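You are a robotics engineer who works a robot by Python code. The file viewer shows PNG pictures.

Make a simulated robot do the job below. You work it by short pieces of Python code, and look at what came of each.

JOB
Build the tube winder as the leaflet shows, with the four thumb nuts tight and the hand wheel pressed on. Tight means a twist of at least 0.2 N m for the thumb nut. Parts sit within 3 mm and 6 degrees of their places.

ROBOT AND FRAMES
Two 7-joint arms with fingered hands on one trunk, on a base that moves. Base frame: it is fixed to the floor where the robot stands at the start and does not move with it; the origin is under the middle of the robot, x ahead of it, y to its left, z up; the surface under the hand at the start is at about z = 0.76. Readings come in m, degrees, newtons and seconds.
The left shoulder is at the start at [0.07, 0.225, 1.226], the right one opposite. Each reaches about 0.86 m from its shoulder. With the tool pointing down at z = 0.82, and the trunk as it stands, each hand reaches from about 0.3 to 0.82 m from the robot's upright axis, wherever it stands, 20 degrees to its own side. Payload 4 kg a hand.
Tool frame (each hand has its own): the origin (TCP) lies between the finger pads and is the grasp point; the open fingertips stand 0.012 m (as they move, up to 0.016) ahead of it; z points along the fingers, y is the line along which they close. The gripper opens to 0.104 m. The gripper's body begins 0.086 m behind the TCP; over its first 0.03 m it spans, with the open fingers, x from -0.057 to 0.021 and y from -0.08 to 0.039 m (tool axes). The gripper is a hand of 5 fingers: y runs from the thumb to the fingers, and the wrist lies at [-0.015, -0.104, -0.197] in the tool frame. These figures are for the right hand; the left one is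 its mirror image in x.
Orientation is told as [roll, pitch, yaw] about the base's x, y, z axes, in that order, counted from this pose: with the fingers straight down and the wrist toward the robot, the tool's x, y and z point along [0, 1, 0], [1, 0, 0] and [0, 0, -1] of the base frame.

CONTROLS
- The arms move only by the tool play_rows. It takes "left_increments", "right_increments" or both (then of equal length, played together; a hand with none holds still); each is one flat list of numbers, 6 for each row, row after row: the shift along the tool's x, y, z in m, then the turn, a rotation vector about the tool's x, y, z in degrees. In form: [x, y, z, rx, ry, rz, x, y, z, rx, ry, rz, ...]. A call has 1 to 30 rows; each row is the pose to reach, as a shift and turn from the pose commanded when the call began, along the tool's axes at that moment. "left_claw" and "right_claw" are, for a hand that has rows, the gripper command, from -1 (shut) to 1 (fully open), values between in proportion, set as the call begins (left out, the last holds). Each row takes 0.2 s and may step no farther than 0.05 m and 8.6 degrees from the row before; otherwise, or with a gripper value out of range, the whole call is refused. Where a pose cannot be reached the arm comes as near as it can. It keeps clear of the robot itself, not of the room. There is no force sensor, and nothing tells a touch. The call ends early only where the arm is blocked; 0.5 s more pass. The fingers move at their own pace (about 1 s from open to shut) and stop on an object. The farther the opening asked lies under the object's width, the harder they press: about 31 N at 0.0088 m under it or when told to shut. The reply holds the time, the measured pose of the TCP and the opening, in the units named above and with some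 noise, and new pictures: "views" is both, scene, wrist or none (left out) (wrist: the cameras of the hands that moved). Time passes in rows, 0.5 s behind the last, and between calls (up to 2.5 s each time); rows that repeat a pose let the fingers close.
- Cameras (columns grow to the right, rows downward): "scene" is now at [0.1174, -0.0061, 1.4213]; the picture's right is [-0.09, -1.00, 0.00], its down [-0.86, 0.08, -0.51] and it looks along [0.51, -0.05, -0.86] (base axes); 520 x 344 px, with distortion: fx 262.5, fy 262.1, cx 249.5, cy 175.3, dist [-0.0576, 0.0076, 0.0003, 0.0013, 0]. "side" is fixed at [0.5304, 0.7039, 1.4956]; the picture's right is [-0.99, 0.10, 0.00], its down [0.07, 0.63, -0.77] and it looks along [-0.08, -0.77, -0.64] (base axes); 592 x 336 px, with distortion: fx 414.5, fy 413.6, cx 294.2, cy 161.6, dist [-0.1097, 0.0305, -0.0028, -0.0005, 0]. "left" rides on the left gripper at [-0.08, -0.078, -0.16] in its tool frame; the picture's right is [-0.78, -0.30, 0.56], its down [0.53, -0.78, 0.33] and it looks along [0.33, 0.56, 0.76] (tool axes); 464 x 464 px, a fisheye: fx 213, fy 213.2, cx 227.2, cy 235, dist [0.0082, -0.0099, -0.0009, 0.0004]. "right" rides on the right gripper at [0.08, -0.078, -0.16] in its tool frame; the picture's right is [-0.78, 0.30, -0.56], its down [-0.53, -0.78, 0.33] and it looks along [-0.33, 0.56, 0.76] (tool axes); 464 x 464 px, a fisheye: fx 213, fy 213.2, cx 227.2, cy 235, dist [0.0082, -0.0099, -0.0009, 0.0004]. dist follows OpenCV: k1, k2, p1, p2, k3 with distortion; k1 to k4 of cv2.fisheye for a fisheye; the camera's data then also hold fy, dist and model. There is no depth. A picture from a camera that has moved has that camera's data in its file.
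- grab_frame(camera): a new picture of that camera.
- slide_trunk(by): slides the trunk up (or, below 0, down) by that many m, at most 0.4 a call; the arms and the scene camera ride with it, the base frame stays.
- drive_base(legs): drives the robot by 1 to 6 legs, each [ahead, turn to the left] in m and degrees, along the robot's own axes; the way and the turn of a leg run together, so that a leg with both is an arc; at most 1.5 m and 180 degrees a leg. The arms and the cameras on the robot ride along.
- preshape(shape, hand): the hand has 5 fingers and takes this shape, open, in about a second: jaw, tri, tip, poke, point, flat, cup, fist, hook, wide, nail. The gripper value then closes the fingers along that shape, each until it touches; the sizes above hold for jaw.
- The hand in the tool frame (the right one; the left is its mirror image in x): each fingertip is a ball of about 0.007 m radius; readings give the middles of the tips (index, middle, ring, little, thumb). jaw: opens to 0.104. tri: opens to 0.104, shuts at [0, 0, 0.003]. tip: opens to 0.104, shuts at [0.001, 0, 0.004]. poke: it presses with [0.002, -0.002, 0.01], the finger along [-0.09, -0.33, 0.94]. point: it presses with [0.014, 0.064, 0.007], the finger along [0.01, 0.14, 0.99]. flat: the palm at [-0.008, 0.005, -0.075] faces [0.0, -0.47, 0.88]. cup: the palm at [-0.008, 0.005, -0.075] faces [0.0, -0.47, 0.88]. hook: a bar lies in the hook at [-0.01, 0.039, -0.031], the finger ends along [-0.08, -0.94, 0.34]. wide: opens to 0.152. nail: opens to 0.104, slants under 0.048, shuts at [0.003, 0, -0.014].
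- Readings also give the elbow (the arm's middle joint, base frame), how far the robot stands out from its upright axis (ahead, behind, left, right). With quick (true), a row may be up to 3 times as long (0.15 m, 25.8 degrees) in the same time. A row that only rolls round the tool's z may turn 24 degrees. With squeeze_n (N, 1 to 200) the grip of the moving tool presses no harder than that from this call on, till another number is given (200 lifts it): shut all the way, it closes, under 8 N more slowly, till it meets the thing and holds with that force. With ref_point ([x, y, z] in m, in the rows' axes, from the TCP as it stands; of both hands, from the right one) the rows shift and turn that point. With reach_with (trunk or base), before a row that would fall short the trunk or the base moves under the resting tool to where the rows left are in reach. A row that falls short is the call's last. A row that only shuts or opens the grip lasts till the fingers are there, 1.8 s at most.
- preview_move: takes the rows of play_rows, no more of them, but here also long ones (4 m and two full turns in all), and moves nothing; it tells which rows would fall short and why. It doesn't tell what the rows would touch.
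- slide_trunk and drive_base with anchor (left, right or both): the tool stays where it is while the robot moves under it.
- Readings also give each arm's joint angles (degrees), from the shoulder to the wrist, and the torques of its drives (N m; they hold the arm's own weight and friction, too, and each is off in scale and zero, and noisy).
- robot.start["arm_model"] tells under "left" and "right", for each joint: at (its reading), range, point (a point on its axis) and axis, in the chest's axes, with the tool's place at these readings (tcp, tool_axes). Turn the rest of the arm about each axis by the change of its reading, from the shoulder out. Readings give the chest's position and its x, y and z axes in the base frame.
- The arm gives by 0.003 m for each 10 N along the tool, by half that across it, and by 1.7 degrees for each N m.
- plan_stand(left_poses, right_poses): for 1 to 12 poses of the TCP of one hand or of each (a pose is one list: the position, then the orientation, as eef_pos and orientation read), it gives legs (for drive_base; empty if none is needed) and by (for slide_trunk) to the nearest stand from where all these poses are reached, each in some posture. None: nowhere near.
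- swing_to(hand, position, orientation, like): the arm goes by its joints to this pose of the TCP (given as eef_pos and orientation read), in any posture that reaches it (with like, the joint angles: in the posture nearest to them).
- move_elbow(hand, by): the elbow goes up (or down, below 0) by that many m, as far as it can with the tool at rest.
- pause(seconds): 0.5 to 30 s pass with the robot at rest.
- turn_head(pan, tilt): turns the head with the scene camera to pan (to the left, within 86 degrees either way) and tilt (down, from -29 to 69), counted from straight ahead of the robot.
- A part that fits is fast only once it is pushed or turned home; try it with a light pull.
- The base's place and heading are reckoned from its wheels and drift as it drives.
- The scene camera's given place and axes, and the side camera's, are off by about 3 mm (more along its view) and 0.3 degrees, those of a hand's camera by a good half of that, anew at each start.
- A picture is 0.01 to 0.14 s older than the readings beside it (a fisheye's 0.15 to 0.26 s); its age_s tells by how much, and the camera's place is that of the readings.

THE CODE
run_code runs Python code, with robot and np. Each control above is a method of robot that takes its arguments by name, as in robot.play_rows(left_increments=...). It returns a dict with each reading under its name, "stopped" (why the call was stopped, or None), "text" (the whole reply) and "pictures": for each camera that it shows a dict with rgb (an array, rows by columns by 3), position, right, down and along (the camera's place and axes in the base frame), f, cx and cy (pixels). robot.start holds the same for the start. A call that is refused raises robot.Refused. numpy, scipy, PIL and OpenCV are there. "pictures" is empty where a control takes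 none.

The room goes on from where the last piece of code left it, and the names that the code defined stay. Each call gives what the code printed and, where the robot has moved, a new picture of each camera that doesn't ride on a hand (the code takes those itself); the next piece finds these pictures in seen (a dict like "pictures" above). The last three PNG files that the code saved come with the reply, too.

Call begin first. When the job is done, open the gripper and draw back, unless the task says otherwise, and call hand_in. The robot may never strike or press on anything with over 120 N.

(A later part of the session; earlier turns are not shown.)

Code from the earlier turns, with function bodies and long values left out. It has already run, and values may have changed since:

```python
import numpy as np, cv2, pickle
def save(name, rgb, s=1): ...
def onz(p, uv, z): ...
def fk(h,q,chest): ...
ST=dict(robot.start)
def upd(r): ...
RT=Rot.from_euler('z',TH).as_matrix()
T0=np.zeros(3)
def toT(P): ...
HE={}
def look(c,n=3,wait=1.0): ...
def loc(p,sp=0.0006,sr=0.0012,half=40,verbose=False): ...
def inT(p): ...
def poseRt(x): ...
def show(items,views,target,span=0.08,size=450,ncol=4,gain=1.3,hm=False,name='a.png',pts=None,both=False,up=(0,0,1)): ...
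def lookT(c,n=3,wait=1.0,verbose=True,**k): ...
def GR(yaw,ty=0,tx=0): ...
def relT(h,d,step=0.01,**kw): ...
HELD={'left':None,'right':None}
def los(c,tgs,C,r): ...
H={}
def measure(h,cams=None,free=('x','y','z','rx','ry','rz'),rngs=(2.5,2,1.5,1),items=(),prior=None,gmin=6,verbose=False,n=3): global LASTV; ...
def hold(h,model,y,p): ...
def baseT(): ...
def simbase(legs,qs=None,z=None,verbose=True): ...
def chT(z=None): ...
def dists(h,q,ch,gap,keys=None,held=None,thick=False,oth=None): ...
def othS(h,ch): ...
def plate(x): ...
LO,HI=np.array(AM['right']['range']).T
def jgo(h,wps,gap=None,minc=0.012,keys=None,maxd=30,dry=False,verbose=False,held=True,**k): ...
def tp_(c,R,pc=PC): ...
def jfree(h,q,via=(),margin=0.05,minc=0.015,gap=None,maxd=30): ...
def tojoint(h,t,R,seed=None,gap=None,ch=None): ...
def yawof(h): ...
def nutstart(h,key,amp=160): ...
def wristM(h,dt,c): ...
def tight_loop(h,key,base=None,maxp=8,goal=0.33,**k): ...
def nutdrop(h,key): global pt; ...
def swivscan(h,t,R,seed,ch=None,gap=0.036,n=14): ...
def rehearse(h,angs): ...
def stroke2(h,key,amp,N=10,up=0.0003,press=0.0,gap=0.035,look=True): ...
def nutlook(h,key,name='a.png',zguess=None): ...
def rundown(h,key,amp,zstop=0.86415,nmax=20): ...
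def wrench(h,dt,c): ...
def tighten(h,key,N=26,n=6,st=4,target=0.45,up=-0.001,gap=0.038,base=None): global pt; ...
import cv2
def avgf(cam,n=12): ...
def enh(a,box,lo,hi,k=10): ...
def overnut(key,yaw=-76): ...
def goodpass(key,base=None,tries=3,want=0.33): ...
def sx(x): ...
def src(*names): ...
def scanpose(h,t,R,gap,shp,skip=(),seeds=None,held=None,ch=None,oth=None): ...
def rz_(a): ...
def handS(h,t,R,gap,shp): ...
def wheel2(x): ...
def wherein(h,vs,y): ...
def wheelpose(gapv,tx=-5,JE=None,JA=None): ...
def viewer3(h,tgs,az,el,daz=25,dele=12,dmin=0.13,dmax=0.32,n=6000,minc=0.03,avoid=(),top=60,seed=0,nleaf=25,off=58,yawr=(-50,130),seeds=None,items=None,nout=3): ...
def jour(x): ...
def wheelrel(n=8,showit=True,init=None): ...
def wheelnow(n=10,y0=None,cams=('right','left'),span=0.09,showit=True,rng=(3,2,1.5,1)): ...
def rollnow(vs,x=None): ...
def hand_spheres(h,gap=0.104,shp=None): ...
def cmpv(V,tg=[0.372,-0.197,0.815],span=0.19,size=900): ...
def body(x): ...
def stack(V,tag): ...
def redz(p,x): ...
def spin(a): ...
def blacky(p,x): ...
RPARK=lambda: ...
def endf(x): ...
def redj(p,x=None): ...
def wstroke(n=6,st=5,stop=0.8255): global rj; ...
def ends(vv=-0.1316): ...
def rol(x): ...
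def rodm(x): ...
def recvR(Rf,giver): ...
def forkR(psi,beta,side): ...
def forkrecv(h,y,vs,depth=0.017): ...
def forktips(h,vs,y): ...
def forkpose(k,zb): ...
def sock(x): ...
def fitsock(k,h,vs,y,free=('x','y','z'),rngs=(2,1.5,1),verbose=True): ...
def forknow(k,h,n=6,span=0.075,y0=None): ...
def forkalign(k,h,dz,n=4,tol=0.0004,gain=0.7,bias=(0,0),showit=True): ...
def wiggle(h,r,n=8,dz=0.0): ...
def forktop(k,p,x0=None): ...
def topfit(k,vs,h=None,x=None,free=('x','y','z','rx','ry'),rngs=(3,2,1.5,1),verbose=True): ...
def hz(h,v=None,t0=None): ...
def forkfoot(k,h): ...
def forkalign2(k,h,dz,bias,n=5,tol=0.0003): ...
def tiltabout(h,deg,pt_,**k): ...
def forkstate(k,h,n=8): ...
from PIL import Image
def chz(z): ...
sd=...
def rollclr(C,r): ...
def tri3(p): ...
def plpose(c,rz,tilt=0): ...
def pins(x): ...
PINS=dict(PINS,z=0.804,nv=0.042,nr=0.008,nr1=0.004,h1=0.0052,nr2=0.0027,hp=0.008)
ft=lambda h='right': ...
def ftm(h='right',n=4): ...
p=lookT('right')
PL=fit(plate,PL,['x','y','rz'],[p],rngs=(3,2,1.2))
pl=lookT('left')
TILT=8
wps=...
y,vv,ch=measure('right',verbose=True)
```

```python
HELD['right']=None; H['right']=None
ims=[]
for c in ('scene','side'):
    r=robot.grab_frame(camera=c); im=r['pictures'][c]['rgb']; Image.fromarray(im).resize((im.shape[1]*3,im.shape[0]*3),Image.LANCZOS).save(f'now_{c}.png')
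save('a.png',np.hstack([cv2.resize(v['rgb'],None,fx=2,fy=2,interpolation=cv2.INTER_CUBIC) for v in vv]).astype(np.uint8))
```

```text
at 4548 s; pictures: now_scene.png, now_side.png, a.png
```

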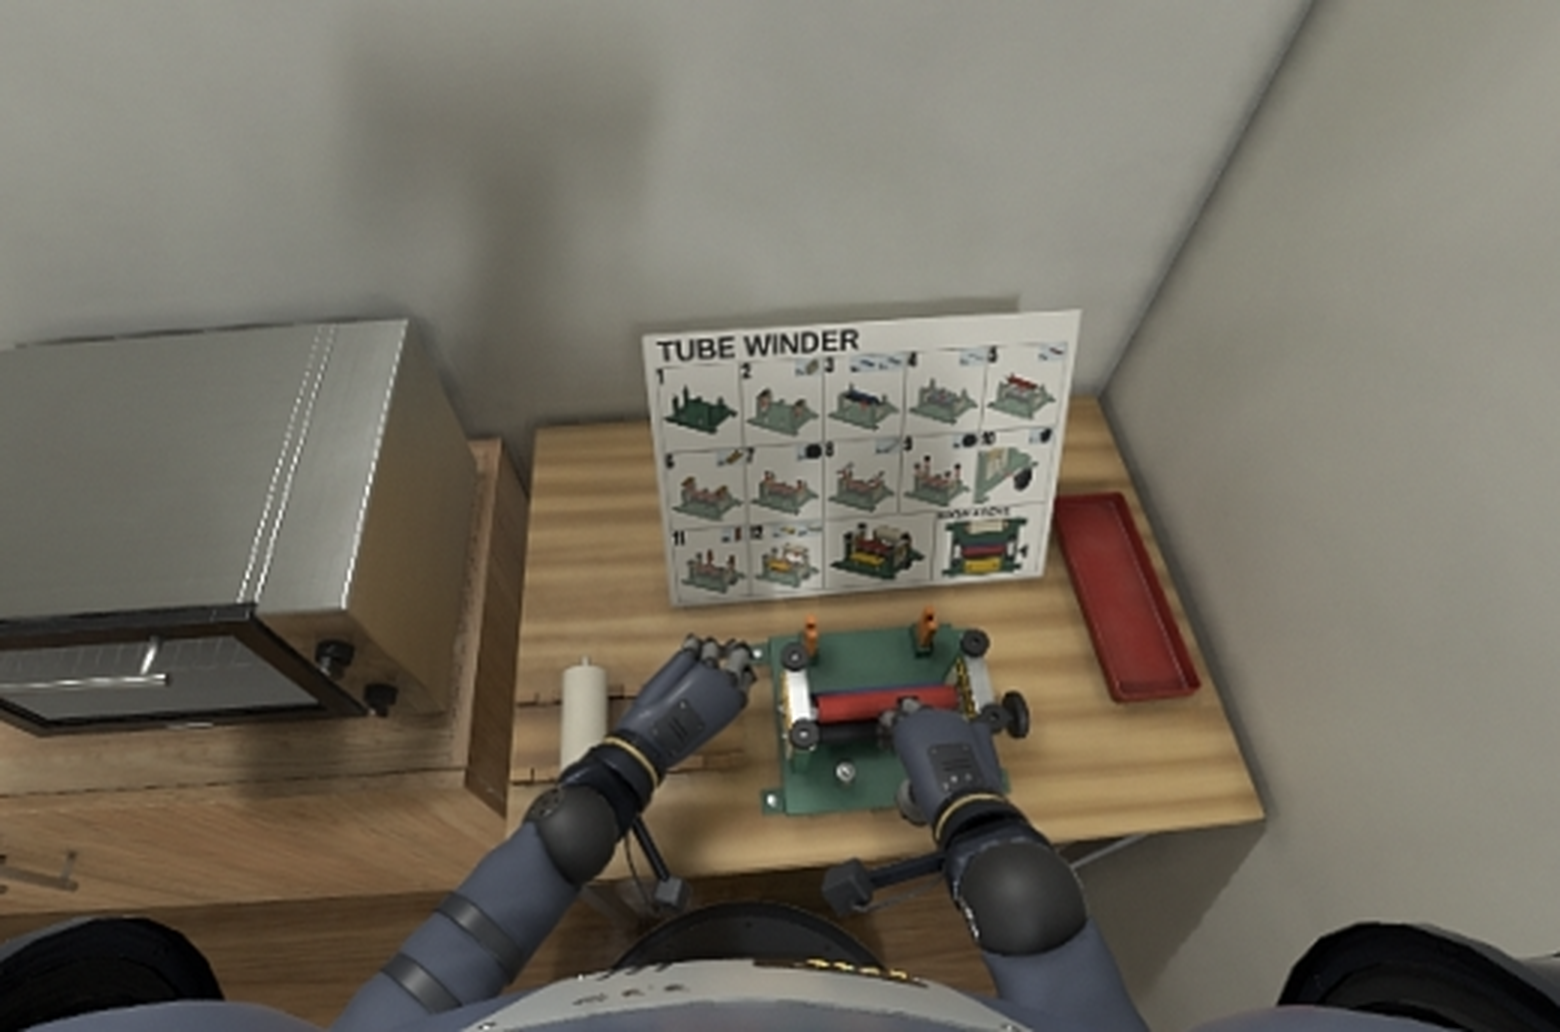

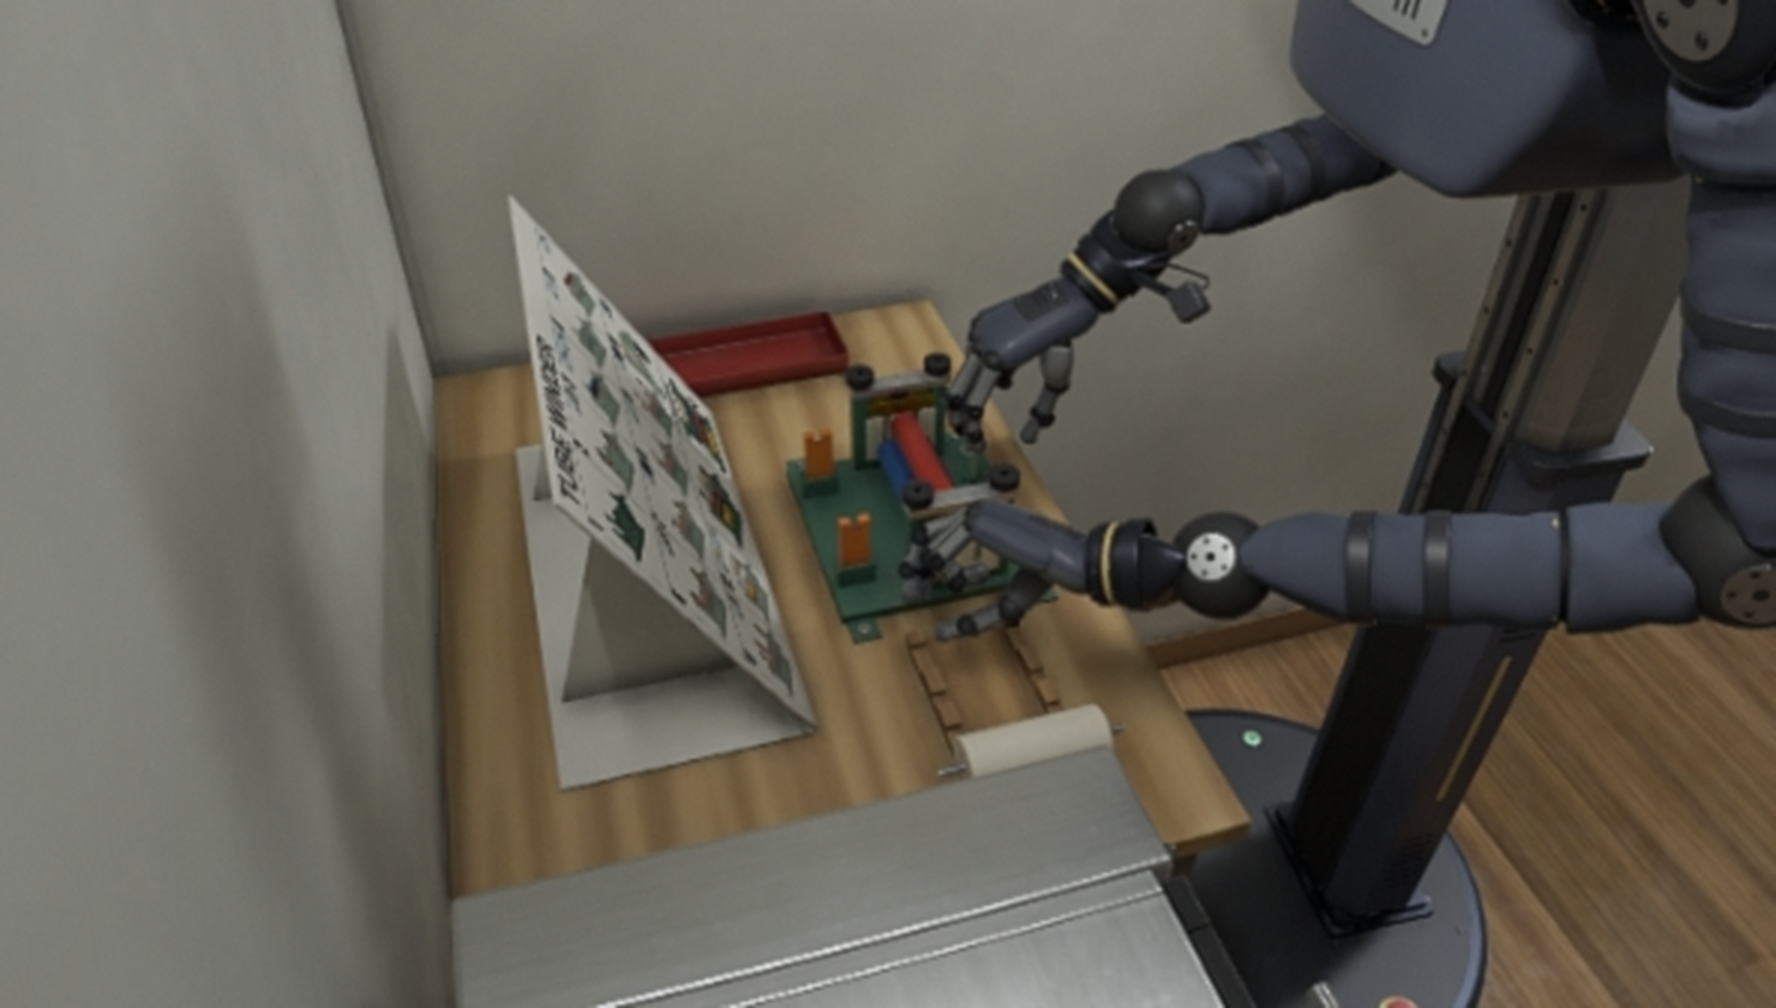

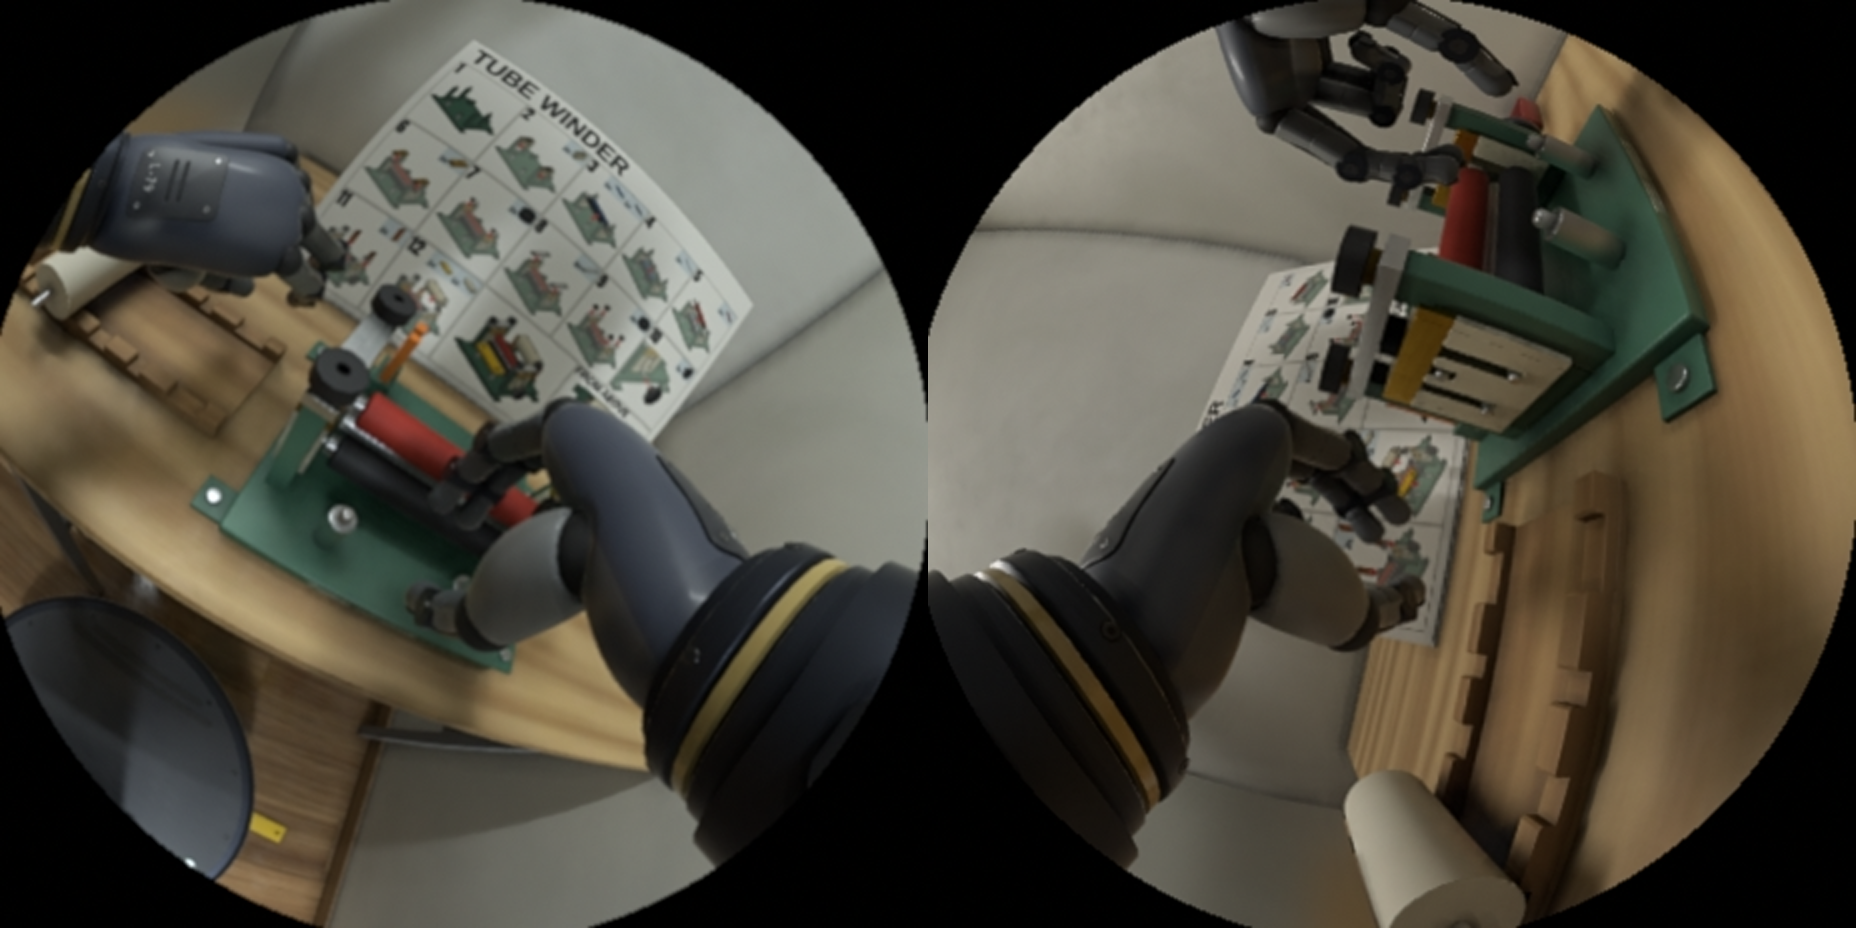

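```python
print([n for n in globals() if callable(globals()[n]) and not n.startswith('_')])
print({k:v for k,v in ST.items() if 'torque' not in k and 'tips' not in k})
print(RT,T0)
print(robot.start['text'][:3000])
```

```text
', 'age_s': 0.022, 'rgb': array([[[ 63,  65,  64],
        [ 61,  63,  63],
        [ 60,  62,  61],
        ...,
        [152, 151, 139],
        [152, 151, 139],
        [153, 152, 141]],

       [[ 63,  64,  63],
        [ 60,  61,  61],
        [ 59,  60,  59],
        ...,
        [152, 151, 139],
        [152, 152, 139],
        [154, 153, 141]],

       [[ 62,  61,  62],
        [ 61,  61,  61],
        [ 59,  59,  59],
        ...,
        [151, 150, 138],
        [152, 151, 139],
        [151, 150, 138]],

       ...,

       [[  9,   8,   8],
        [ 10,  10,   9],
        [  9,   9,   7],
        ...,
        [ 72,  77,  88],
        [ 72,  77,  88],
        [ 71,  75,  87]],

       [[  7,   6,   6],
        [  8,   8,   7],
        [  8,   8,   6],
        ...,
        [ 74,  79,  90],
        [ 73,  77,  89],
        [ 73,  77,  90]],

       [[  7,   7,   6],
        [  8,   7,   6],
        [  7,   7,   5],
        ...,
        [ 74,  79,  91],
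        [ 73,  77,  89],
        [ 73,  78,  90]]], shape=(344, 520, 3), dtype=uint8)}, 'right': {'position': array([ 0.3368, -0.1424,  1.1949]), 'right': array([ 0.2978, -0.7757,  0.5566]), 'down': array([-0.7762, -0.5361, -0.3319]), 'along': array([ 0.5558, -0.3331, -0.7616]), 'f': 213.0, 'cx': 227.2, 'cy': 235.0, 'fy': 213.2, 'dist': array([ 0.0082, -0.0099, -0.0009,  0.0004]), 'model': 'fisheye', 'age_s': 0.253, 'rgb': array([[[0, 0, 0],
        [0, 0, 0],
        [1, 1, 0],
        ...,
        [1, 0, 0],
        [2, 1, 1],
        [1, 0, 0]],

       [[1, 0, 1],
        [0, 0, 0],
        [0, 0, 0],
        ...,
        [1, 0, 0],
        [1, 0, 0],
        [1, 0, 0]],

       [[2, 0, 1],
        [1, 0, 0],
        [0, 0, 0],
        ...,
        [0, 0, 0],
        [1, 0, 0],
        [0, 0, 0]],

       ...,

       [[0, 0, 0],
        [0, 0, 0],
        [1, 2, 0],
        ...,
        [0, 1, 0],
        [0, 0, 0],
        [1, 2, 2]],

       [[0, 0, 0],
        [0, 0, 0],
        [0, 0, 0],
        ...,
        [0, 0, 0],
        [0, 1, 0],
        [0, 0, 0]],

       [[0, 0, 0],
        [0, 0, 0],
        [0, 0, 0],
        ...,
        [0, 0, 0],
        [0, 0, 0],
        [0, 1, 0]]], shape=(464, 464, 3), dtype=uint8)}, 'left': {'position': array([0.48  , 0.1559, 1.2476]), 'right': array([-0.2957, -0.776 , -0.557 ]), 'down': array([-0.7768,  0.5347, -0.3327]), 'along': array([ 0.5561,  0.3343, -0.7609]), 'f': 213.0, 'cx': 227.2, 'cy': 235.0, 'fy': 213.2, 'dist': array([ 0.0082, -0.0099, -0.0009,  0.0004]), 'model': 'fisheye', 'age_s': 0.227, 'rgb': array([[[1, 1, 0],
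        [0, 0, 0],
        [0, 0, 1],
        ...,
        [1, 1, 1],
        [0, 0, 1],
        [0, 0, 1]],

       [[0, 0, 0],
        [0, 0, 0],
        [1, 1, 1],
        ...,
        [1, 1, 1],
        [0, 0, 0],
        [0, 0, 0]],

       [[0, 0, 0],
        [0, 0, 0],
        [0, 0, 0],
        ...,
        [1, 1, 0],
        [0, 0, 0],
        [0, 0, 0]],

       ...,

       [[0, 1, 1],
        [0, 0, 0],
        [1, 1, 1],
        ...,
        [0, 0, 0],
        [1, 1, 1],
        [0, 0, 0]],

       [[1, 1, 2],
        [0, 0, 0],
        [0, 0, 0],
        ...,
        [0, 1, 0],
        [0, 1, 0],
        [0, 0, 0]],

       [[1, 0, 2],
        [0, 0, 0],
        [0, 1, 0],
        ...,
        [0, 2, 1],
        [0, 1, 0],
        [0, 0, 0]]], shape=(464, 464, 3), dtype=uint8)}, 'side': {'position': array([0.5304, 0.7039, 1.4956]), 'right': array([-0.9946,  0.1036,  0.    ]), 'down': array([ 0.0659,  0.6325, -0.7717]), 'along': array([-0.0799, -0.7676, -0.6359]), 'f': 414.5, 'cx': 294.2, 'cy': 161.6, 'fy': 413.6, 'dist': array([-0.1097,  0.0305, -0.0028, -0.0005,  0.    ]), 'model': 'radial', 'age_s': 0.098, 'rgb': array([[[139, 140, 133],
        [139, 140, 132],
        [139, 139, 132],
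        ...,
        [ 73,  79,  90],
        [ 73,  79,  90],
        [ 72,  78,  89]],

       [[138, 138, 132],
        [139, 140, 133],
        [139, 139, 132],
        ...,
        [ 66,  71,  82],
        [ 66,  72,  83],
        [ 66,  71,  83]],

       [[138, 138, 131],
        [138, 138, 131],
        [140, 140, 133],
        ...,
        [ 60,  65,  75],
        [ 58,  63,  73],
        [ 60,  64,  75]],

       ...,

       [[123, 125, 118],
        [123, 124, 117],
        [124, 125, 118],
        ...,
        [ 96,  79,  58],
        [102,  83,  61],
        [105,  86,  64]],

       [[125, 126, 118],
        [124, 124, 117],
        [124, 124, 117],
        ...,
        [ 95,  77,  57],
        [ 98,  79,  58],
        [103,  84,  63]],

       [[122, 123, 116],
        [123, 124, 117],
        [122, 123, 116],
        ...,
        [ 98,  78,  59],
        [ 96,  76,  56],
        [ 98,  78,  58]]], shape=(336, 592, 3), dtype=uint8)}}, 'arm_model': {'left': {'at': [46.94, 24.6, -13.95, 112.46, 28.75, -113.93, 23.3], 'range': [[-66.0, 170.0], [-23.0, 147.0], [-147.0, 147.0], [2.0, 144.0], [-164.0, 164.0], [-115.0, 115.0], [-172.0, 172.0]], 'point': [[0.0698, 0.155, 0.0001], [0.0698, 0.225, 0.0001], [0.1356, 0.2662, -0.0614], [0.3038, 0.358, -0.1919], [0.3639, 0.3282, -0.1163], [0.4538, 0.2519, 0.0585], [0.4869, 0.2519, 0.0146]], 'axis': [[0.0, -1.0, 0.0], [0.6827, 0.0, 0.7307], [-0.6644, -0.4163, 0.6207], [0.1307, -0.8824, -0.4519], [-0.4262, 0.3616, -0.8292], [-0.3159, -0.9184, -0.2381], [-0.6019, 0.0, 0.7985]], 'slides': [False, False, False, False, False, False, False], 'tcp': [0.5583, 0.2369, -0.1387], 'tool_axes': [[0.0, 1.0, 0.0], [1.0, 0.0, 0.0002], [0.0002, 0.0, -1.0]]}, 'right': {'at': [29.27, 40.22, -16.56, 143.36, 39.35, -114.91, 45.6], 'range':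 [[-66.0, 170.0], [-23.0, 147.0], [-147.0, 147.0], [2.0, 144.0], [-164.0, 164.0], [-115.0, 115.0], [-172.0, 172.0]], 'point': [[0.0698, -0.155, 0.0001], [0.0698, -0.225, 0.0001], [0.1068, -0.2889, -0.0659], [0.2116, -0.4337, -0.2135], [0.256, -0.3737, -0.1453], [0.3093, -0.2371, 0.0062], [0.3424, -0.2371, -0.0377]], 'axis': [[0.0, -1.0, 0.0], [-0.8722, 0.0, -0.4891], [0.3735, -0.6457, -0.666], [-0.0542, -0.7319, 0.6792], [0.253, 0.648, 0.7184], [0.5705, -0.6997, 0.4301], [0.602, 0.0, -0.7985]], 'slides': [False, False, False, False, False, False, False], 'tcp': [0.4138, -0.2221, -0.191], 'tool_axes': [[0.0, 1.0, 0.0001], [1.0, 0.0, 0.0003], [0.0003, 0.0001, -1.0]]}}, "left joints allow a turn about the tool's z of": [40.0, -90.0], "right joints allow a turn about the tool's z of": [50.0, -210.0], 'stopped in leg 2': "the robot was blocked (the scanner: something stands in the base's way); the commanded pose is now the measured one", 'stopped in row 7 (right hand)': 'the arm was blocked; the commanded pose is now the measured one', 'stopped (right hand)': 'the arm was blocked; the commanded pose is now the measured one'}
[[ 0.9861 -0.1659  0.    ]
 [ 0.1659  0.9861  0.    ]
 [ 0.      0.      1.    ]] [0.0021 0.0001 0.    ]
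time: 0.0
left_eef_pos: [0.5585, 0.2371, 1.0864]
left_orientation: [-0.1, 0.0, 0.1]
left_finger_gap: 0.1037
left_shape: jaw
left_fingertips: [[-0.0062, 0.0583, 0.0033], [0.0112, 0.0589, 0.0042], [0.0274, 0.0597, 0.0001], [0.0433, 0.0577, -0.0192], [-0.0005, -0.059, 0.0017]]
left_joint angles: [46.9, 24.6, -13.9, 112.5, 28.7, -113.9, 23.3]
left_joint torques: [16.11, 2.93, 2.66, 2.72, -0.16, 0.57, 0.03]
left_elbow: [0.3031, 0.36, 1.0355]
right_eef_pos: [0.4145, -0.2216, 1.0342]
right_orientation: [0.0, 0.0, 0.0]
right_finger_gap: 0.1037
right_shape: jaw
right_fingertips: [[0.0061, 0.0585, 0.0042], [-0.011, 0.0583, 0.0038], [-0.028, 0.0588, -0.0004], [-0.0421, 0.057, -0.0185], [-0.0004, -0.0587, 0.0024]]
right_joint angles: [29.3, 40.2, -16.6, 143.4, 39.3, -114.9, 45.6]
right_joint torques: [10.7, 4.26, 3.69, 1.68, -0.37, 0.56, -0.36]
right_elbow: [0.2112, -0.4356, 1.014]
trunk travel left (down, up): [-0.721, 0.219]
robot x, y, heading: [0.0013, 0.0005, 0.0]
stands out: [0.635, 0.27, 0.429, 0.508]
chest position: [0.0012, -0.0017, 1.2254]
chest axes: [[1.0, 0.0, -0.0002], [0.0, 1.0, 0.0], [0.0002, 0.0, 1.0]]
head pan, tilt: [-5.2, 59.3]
at 4548 s; pictures: none, as the robot has not moved
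```

```python
import types
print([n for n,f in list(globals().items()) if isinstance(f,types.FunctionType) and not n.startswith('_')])
for k in ('robot x, y, heading','stands out','trunk travel left (down, up)','chest position','head pan, tilt'): print(k,ST[k])
p=vv[0]
im=p['rgb'].astype(float); msk=(im[...,0]>1.6*im[...,2]+30)&(im[...,1]>0.8*im[...,0])&(im[...,0]>110); msk[:390]=False
ys,xs=np.nonzero(msk); print(xs.min(),xs.max(),ys.min(),ys.max(),len(xs))
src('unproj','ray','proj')
```

```text
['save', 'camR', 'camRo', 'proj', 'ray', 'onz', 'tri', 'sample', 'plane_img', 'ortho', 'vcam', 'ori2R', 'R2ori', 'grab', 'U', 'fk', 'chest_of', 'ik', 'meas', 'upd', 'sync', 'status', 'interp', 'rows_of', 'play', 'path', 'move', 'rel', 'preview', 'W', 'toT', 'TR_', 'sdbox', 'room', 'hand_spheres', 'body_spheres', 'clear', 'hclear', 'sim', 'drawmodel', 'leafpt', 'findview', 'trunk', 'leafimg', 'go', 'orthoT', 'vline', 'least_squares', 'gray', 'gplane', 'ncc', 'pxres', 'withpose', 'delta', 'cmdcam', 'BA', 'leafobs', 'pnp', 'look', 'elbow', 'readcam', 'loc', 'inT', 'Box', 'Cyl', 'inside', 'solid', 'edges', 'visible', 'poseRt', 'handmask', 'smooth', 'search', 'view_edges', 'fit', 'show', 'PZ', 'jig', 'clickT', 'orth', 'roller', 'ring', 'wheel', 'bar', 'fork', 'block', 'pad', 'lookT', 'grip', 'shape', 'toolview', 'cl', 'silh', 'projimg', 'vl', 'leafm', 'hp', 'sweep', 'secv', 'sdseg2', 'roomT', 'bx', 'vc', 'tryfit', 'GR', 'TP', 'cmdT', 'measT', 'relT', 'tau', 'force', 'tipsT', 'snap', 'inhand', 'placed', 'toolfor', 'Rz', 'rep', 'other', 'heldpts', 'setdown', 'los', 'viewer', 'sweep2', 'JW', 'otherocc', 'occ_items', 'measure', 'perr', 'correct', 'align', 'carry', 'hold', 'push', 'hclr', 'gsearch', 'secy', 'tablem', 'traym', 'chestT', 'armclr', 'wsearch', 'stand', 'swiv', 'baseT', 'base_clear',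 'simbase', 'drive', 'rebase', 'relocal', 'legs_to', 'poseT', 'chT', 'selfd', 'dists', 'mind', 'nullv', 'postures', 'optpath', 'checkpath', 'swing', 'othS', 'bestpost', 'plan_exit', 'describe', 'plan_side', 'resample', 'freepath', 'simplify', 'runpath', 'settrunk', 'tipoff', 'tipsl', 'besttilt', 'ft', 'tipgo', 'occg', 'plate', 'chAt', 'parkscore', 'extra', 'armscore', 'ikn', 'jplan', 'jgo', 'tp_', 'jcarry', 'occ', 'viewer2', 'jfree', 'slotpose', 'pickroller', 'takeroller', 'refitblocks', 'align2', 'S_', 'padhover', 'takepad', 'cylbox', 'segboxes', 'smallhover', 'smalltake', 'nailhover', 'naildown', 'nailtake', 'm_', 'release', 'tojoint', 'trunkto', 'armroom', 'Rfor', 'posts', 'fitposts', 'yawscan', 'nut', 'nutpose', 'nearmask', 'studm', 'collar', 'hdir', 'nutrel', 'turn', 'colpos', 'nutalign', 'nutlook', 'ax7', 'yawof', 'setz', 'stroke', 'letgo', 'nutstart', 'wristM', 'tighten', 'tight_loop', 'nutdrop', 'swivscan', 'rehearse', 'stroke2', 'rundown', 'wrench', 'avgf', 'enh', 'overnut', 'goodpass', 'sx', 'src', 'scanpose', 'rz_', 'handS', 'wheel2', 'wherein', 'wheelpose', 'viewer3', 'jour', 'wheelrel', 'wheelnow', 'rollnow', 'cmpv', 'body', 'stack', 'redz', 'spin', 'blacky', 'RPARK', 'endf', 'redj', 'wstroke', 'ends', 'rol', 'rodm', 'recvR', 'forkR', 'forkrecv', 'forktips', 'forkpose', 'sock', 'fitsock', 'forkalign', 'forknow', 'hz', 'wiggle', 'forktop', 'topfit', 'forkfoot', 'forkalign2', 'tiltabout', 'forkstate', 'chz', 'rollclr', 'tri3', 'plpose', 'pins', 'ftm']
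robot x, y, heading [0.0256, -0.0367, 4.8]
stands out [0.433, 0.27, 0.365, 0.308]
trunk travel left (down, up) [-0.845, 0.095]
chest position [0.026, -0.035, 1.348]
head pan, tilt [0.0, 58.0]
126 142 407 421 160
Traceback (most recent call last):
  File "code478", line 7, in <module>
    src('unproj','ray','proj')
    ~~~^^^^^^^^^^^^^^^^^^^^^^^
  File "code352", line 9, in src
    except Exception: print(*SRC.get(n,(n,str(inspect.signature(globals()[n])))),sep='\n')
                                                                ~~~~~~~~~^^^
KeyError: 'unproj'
at 4548 s; pictures: none, as the robot has not moved
```

```python
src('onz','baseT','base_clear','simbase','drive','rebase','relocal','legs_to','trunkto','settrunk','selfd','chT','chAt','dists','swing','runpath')
Pf=onz(p,np.c_[xs,ys].astype(float),0.006) if True else None
print(np.round(Pf.mean(0),3),np.round(Pf.min(0),3),np.round(Pf.max(0),3)); print(baseT())
```

```text
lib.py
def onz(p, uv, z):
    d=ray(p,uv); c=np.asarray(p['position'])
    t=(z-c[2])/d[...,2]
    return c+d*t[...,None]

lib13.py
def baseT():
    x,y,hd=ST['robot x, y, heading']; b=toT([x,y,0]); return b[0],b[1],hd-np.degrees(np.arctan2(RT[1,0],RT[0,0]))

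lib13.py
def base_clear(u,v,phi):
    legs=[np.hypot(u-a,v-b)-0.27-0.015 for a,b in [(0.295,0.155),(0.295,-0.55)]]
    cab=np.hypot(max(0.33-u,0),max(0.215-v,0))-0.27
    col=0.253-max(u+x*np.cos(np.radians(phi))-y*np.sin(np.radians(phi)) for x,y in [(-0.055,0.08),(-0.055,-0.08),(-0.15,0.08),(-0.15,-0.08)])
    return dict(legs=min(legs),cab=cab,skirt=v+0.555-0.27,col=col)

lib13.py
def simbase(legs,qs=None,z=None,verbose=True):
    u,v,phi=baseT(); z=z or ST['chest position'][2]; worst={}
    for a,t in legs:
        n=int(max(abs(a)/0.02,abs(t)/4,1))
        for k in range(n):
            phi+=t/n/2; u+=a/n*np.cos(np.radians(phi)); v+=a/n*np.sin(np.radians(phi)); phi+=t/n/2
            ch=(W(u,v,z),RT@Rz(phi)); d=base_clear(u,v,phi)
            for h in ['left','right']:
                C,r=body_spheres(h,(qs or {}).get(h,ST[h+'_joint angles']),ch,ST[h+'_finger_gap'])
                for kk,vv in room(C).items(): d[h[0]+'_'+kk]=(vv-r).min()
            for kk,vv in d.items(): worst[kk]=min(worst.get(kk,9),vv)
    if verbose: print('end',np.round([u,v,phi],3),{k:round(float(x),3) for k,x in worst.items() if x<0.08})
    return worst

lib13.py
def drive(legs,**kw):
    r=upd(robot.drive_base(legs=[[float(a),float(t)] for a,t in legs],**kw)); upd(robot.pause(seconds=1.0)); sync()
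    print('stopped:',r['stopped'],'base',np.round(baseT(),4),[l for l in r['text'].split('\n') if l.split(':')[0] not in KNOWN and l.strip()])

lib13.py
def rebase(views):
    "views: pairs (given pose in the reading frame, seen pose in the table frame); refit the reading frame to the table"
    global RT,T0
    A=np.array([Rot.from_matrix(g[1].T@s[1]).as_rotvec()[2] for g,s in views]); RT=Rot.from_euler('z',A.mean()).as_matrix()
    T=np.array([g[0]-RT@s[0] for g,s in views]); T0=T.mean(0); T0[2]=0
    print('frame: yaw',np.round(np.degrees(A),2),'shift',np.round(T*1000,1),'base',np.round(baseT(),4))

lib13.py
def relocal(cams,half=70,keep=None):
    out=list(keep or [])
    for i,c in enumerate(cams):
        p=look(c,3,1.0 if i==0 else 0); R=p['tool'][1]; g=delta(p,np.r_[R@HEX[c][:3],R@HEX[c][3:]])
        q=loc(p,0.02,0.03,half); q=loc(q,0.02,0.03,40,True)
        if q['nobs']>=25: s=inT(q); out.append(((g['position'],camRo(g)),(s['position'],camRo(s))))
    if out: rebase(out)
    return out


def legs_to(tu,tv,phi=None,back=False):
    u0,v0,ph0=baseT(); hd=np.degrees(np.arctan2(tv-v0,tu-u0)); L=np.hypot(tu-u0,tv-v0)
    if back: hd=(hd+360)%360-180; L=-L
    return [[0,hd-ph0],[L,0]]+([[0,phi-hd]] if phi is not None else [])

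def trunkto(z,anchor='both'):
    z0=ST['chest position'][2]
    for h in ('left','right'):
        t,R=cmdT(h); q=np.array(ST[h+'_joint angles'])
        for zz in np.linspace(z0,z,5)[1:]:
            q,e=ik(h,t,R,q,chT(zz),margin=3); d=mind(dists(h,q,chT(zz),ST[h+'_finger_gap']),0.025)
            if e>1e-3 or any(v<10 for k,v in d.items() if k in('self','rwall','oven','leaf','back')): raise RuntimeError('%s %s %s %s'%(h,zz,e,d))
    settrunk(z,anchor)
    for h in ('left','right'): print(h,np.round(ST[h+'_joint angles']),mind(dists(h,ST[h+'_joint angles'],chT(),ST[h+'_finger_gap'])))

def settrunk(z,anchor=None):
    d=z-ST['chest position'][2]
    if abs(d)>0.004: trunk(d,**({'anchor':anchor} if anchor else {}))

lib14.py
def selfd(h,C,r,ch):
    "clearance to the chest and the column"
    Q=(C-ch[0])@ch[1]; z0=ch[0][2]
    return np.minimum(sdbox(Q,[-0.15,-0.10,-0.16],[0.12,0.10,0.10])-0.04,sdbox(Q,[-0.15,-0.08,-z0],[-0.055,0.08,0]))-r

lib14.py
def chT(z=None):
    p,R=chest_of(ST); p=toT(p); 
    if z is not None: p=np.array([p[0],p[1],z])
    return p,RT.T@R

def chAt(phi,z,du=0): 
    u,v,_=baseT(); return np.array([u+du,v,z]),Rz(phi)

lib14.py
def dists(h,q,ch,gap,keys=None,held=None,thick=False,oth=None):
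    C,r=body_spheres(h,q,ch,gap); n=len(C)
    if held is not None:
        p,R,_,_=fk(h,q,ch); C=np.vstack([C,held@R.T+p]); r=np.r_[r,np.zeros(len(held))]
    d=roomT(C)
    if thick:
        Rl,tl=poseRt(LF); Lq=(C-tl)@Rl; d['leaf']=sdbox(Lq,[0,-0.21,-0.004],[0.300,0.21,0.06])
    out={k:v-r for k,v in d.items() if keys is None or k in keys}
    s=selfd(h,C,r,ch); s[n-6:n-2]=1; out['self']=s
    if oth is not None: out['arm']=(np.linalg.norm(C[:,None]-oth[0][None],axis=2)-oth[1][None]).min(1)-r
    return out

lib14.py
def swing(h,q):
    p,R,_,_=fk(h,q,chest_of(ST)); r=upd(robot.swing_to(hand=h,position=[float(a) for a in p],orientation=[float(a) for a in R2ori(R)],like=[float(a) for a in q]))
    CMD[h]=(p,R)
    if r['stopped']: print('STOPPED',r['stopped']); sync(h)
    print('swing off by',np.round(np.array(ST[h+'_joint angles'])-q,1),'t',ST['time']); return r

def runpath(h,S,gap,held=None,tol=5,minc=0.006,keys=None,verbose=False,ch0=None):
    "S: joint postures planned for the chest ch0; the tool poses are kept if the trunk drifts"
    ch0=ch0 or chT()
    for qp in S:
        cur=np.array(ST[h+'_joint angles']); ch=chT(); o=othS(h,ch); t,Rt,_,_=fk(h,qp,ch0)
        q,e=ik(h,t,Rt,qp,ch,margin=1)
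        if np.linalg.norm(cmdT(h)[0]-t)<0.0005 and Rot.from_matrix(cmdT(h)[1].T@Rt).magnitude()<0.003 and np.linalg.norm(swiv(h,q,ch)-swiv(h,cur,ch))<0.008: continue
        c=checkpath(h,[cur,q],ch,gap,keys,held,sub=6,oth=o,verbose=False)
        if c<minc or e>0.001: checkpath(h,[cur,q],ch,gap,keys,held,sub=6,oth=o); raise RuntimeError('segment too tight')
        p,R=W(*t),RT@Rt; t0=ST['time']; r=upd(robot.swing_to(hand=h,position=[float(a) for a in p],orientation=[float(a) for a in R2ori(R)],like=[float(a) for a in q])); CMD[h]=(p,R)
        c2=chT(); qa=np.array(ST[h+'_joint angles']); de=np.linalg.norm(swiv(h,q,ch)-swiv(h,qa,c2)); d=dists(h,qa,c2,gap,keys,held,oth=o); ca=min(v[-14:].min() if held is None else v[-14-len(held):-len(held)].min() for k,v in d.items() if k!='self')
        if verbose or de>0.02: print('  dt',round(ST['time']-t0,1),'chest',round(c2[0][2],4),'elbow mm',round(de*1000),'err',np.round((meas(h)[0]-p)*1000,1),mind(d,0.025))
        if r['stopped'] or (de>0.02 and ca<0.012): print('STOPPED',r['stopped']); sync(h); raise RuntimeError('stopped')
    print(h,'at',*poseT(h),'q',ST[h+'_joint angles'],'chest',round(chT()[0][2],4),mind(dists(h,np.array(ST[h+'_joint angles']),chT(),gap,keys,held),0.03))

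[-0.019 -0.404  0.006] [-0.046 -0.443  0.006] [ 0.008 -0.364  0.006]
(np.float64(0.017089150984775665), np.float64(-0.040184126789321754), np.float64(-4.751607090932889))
at 4548 s; pictures: none, as the robot has not moved
```

```python
FP=dict(PL,x=-0.02,y=-0.39,z=0.0,rz=90.,h=0.006)
pc=Pf[:,:2]-Pf[:,:2].mean(0); w,V=np.linalg.eigh(pc.T@pc); d=V[:,1]*np.sign(V[1,1]); print('axis',np.degrees(np.arctan2(d[1],d[0])))
s=pc@d; end=Pf[:,:2].mean(0)+d*s.min(); c=end+d*0.056; FP.update(x=c[0],y=c[1],rz=np.degrees(np.arctan2(d[1],d[0])))
bu,bv,bphi=baseT()
ang=np.radians(np.arange(-140,40,4.)); rings=[]
pts=[[bu+0.27*np.cos(a),bv+0.27*np.sin(a),z] for z in (0.0,0.2,0.3) for a in ang]
show([(plate,FP)],[p],[0.03,-0.3,0.05],0.7,800,2,gain=2.0,both=True,pts=pts)
print(FP['x'],FP['y'],FP['rz'],'near end from base axis',np.linalg.norm(end+d*0.112-[bu,bv]))
```

```text
axis 75.39584103659264
-0.01517694158283902 -0.38835915464791976 75.39584103659264 near end from base axis 0.29454384889915075
at 4548 s; pictures: a.png
```

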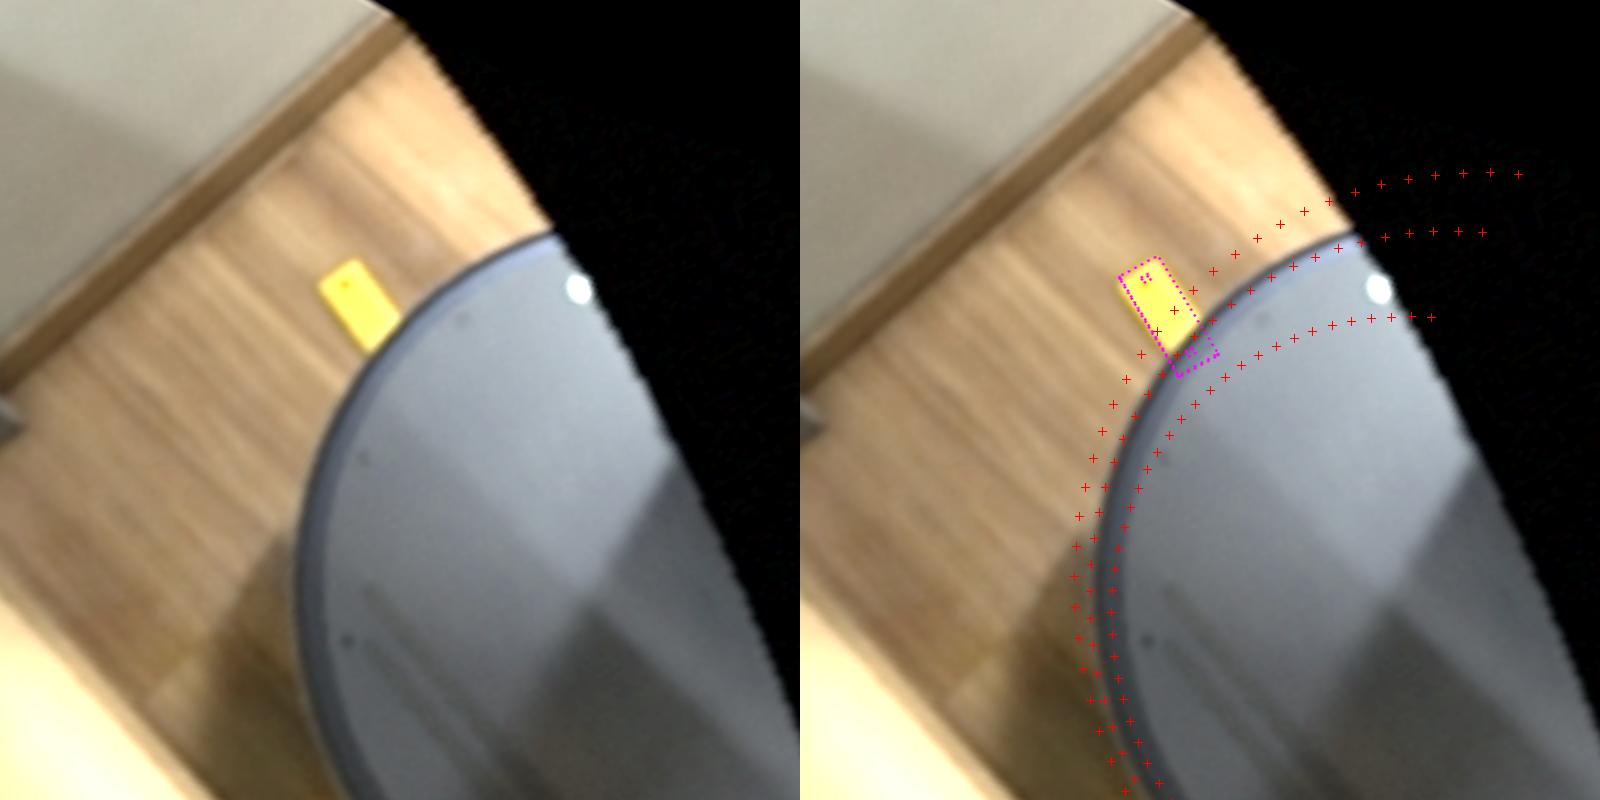

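```python
jgo('right',[((0.305,-0.196,0.90),None),((0.33,-0.22,0.98),GR(0,0,-5))],step=0.03,minc=0.01)
jfree('left',tojoint('left',*tp_([0.40,0.08,0.98],GR(-20,0,-10)),seed=[-15,20,0,113,20,-50,0]))
ims=[]
for pan,tilt in ((86,45),(-86,45)):
    r=upd(robot.turn_head(pan=pan,tilt=tilt)); ims.append(r['pictures']['scene']['rgb'])
r=upd(robot.turn_head(pan=0,tilt=58))
save('a.png',cv2.resize(np.hstack(ims),None,fx=1.8,fy=1.8,interpolation=cv2.INTER_CUBIC))
s=inT(loc(look('left',2,0.3))) 
sd=robot.grab_frame(camera='side')['pictures']['side']
print(np.round([toT(a) for a in onz(sd,np.array([[591.,150],[591,335],[480,335],[591,200]]),0.0)],2))
```

```text
path clearance mm {'jig': (23, 0), 'black': (25, 0), 'self': (30, 4)}
  end q [-28.   3. -14. 142. -10. -73.   7.] elbow [-0.069 -0.272  1.048] ik 0.0159
Traceback (most recent call last):
  File "code481", line 1, in <module>
    jgo('right',[((0.305,-0.196,0.90),None),((0.33,-0.22,0.98),GR(0,0,-5))],step=0.03,minc=0.01)
    ~~~^^^^^^^^^^^^^^^^^^^^^^^^^^^^^^^^^^^^^^^^^^^^^^^^^^^^^^^^^^^^^^^^^^^^^^^^^^^^^^^^^^^^^^^^^
  File "code161", line 31, in jgo
    if c<minc or em>0.001: raise RuntimeError('unsafe')
                           ^^^^^^^^^^^^^^^^^^^^^^^^^^^^
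RuntimeError: unsafe
at 4548 s; pictures: none, as the robot has not moved
```

```python
jgo('right',[((0.308,-0.196,0.90),None),((0.40,-0.25,0.97),GR(0,0,-5))],step=0.03,minc=0.01)
jfree('left',tojoint('left',*tp_([0.40,0.08,0.98],GR(-20,0,-10)),seed=[-15,20,0,113,20,-50,0]))
ims=[]
for pan,tilt in ((86,45),(-86,45)):
    r=upd(robot.turn_head(pan=pan,tilt=tilt)); ims.append(r['pictures']['scene']['rgb'])
r=upd(robot.turn_head(pan=0,tilt=58))
save('a.png',cv2.resize(np.hstack(ims),None,fx=1.8,fy=1.8,interpolation=cv2.INTER_CUBIC))
sd=robot.grab_frame(camera='side')['pictures']['side']
print(np.round([toT(a) for a in onz(sd,np.array([[591.,150],[591,335],[480,335],[591,200]]),0.0)],2))
```

```text
path clearance mm {'jig': (23, 0), 'black': (25, 0)}
  end q [-15.   9.  -9. 135.   0. -77.   8.] elbow [ 0.    -0.309  1.027] ik 0.0
right at [ 0.4  -0.25  0.97] [ 0. -5.  0.] q [-15.1, 9.7, -9.6, 134.7, 0.2, -76.4, 9.9] chest 1.3503 {}
left ik 0.0094 [-22.   8. -10. 138.   6. -68.  -2.] {}
Traceback (most recent call last):
  File "code482", line 2, in <module>
    jfree('left',tojoint('left',*tp_([0.40,0.08,0.98],GR(-20,0,-10)),seed=[-15,20,0,113,20,-50,0]))
                 ~~~~~~~^^^^^^^^^^^^^^^^^^^^^^^^^^^^^^^^^^^^^^^^^^^^^^^^^^^^^^^^^^^^^^^^^^^^^^^^^^
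  File "code245", line 7, in tojoint
    assert e<1e-3
           ^^^^^^
AssertionError
at 4551 s; pictures: scene, side
```

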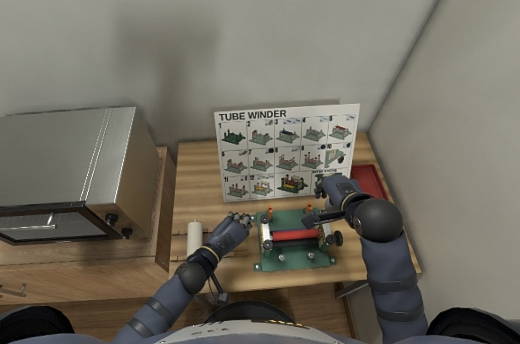

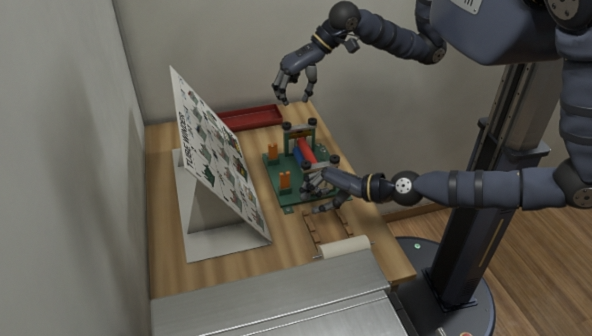

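```python
jfree('left',tojoint('left',*tp_([0.45,0.08,0.96],GR(-20,0,-10)),seed=[-10,20,-10,120,10,-60,0]))
ims=[]
for pan,tilt in ((86,45),(-86,45)):
    r=upd(robot.turn_head(pan=pan,tilt=tilt)); ims.append(r['pictures']['scene']['rgb'])
r=upd(robot.turn_head(pan=0,tilt=58))
save('a.png',cv2.resize(np.hstack(ims),None,fx=1.8,fy=1.8,interpolation=cv2.INTER_CUBIC))
sd=robot.grab_frame(camera='side')['pictures']['side']
print(np.round([toT(a) for a in onz(sd,np.array([[591.,150],[591,335],[480,335],[591,200]]),0.0)],2))
simbase([[-0.5,0]])
```

```text
left ik 0.0002 [-13.  14. -13. 130.   8. -67.   5.] {}
path clearance mm {'jig': (23, 0), 'rolls': (34, 0)}
left at [0.449 0.08  0.964] [  0. -10. -20.] q [-12.9, 14.7, -13.0, 130.3, 7.2, -66.7, 5.6] chest 1.3492 {}
[[-1.65 -0.75  0.  ]
 [-0.69  0.21  0.  ]
 [-0.26  0.07  0.  ]
 [-1.29 -0.4   0.  ]]
end [-0.481  0.001 -4.752] {'legs': 0.07}
at 4561 s; pictures: scene, side, a.png
```

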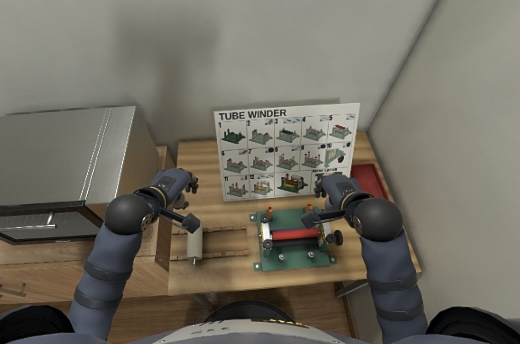

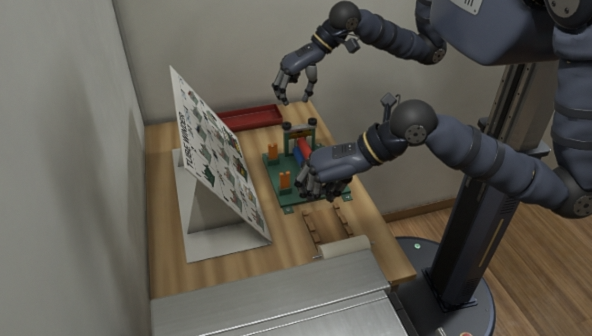

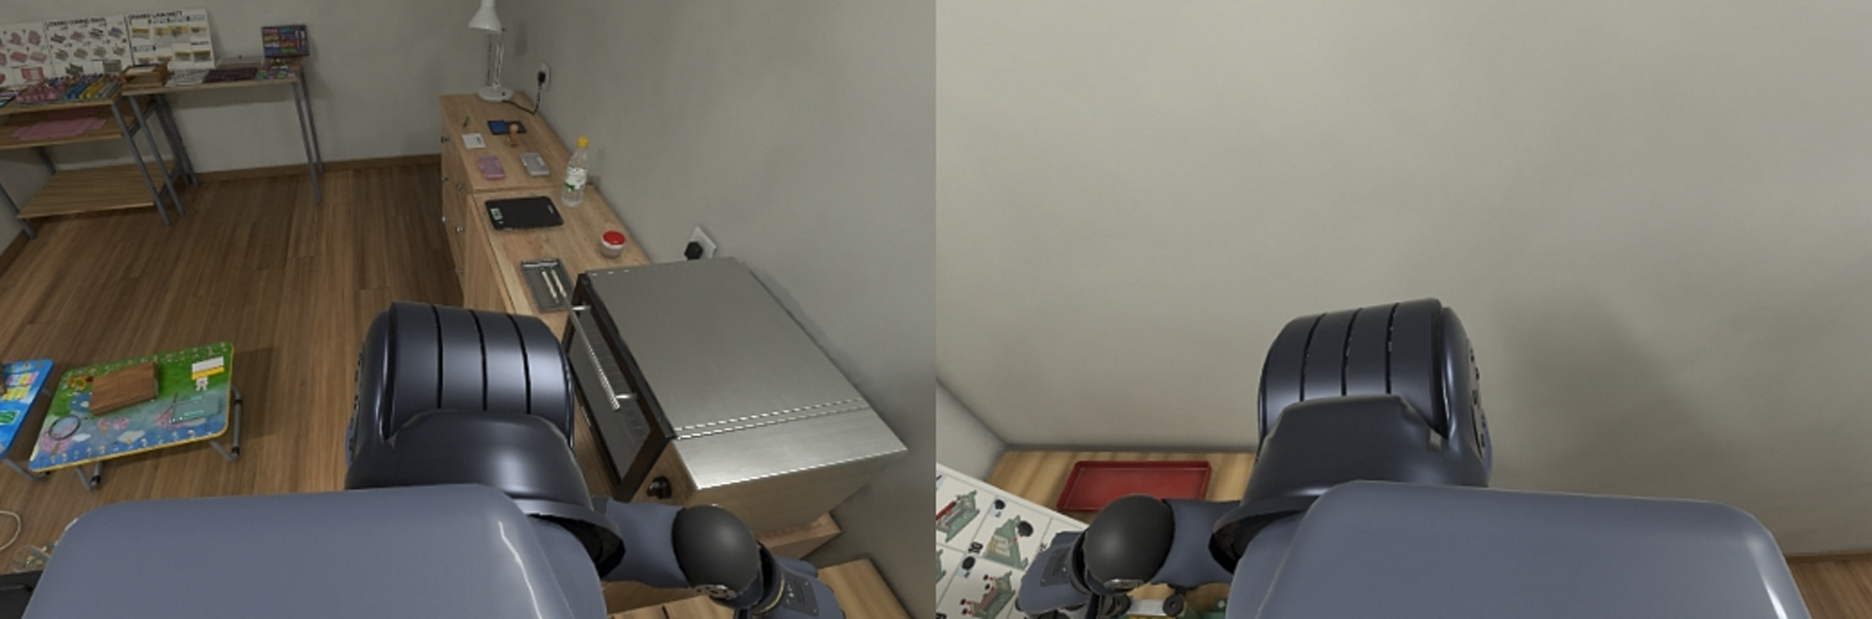

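```python
def aim(h,cbox,tg,n=3000,off=30,minc=0.05,seeds=None,nout=3,seed=0,ch=None):
    rs=np.random.RandomState(seed); ch=ch or chT(); oc,Cc=HE[h]; gap=ST[h+'_finger_gap']; S=hand_spheres(h,gap); out=[]; q0=np.array(ST[h+'_joint angles']); o=othS(h,ch)
    for i in range(n):
        q=rs.uniform(LO+15,HI-15) if seeds is None else np.clip(np.array(seeds[i%len(seeds)])+rs.randn(7)*35,LO+12,HI-12)
        p,R,_,_=fk(h,q,ch); c=p+R@oc
        if not ((c>cbox[0]).all() and (c<cbox[1]).all()): continue
        d=np.array(tg)-c; d/=np.linalg.norm(d)
        if d@R@Cc[2]<np.cos(np.radians(off)): continue
        if los(c,np.array([tg],float),(S[:,:3]@R.T+p)[:-2],S[:-2,3])<0.03: continue
        if min(v.min() for v in dists(h,q,ch,gap,oth=o).values())<minc: continue
        out.append((np.abs(q-q0).max(),q,c,p))
    out.sort(key=lambda a:a[0])
    for a in out[:nout]: print(round(a[0]),np.round(a[1]),'cam',np.round(a[2],2),'tcp',np.round(a[3],2))
    return [a[1] for a in out[:nout]]
qs=aim('left',(np.array([-0.3,0.18,0.8]),np.array([0.2,0.55,1.25])),[-0.7,0.05,0],n=30000,off=35,seeds=[[0,20,0,50,0,-40,0],[-20,25,0,60,0,-60,0]])
```

```text
38 [-39.  42. -32.  93.  46. -90. -21.] cam [0.02 0.21 0.92] tcp [-0.1   0.31  0.81]
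39 [-50.  12.  13.  92.  33. -71. -22.] cam [0.06 0.23 0.88] tcp [-0.04  0.27  0.72]
41 [-44.  10.  12.  90.  17. -75.  24.] cam [0.14 0.22 0.82] tcp [-0.    0.27  0.7 ]
at 4561 s; pictures: none, as the robot has not moved
```

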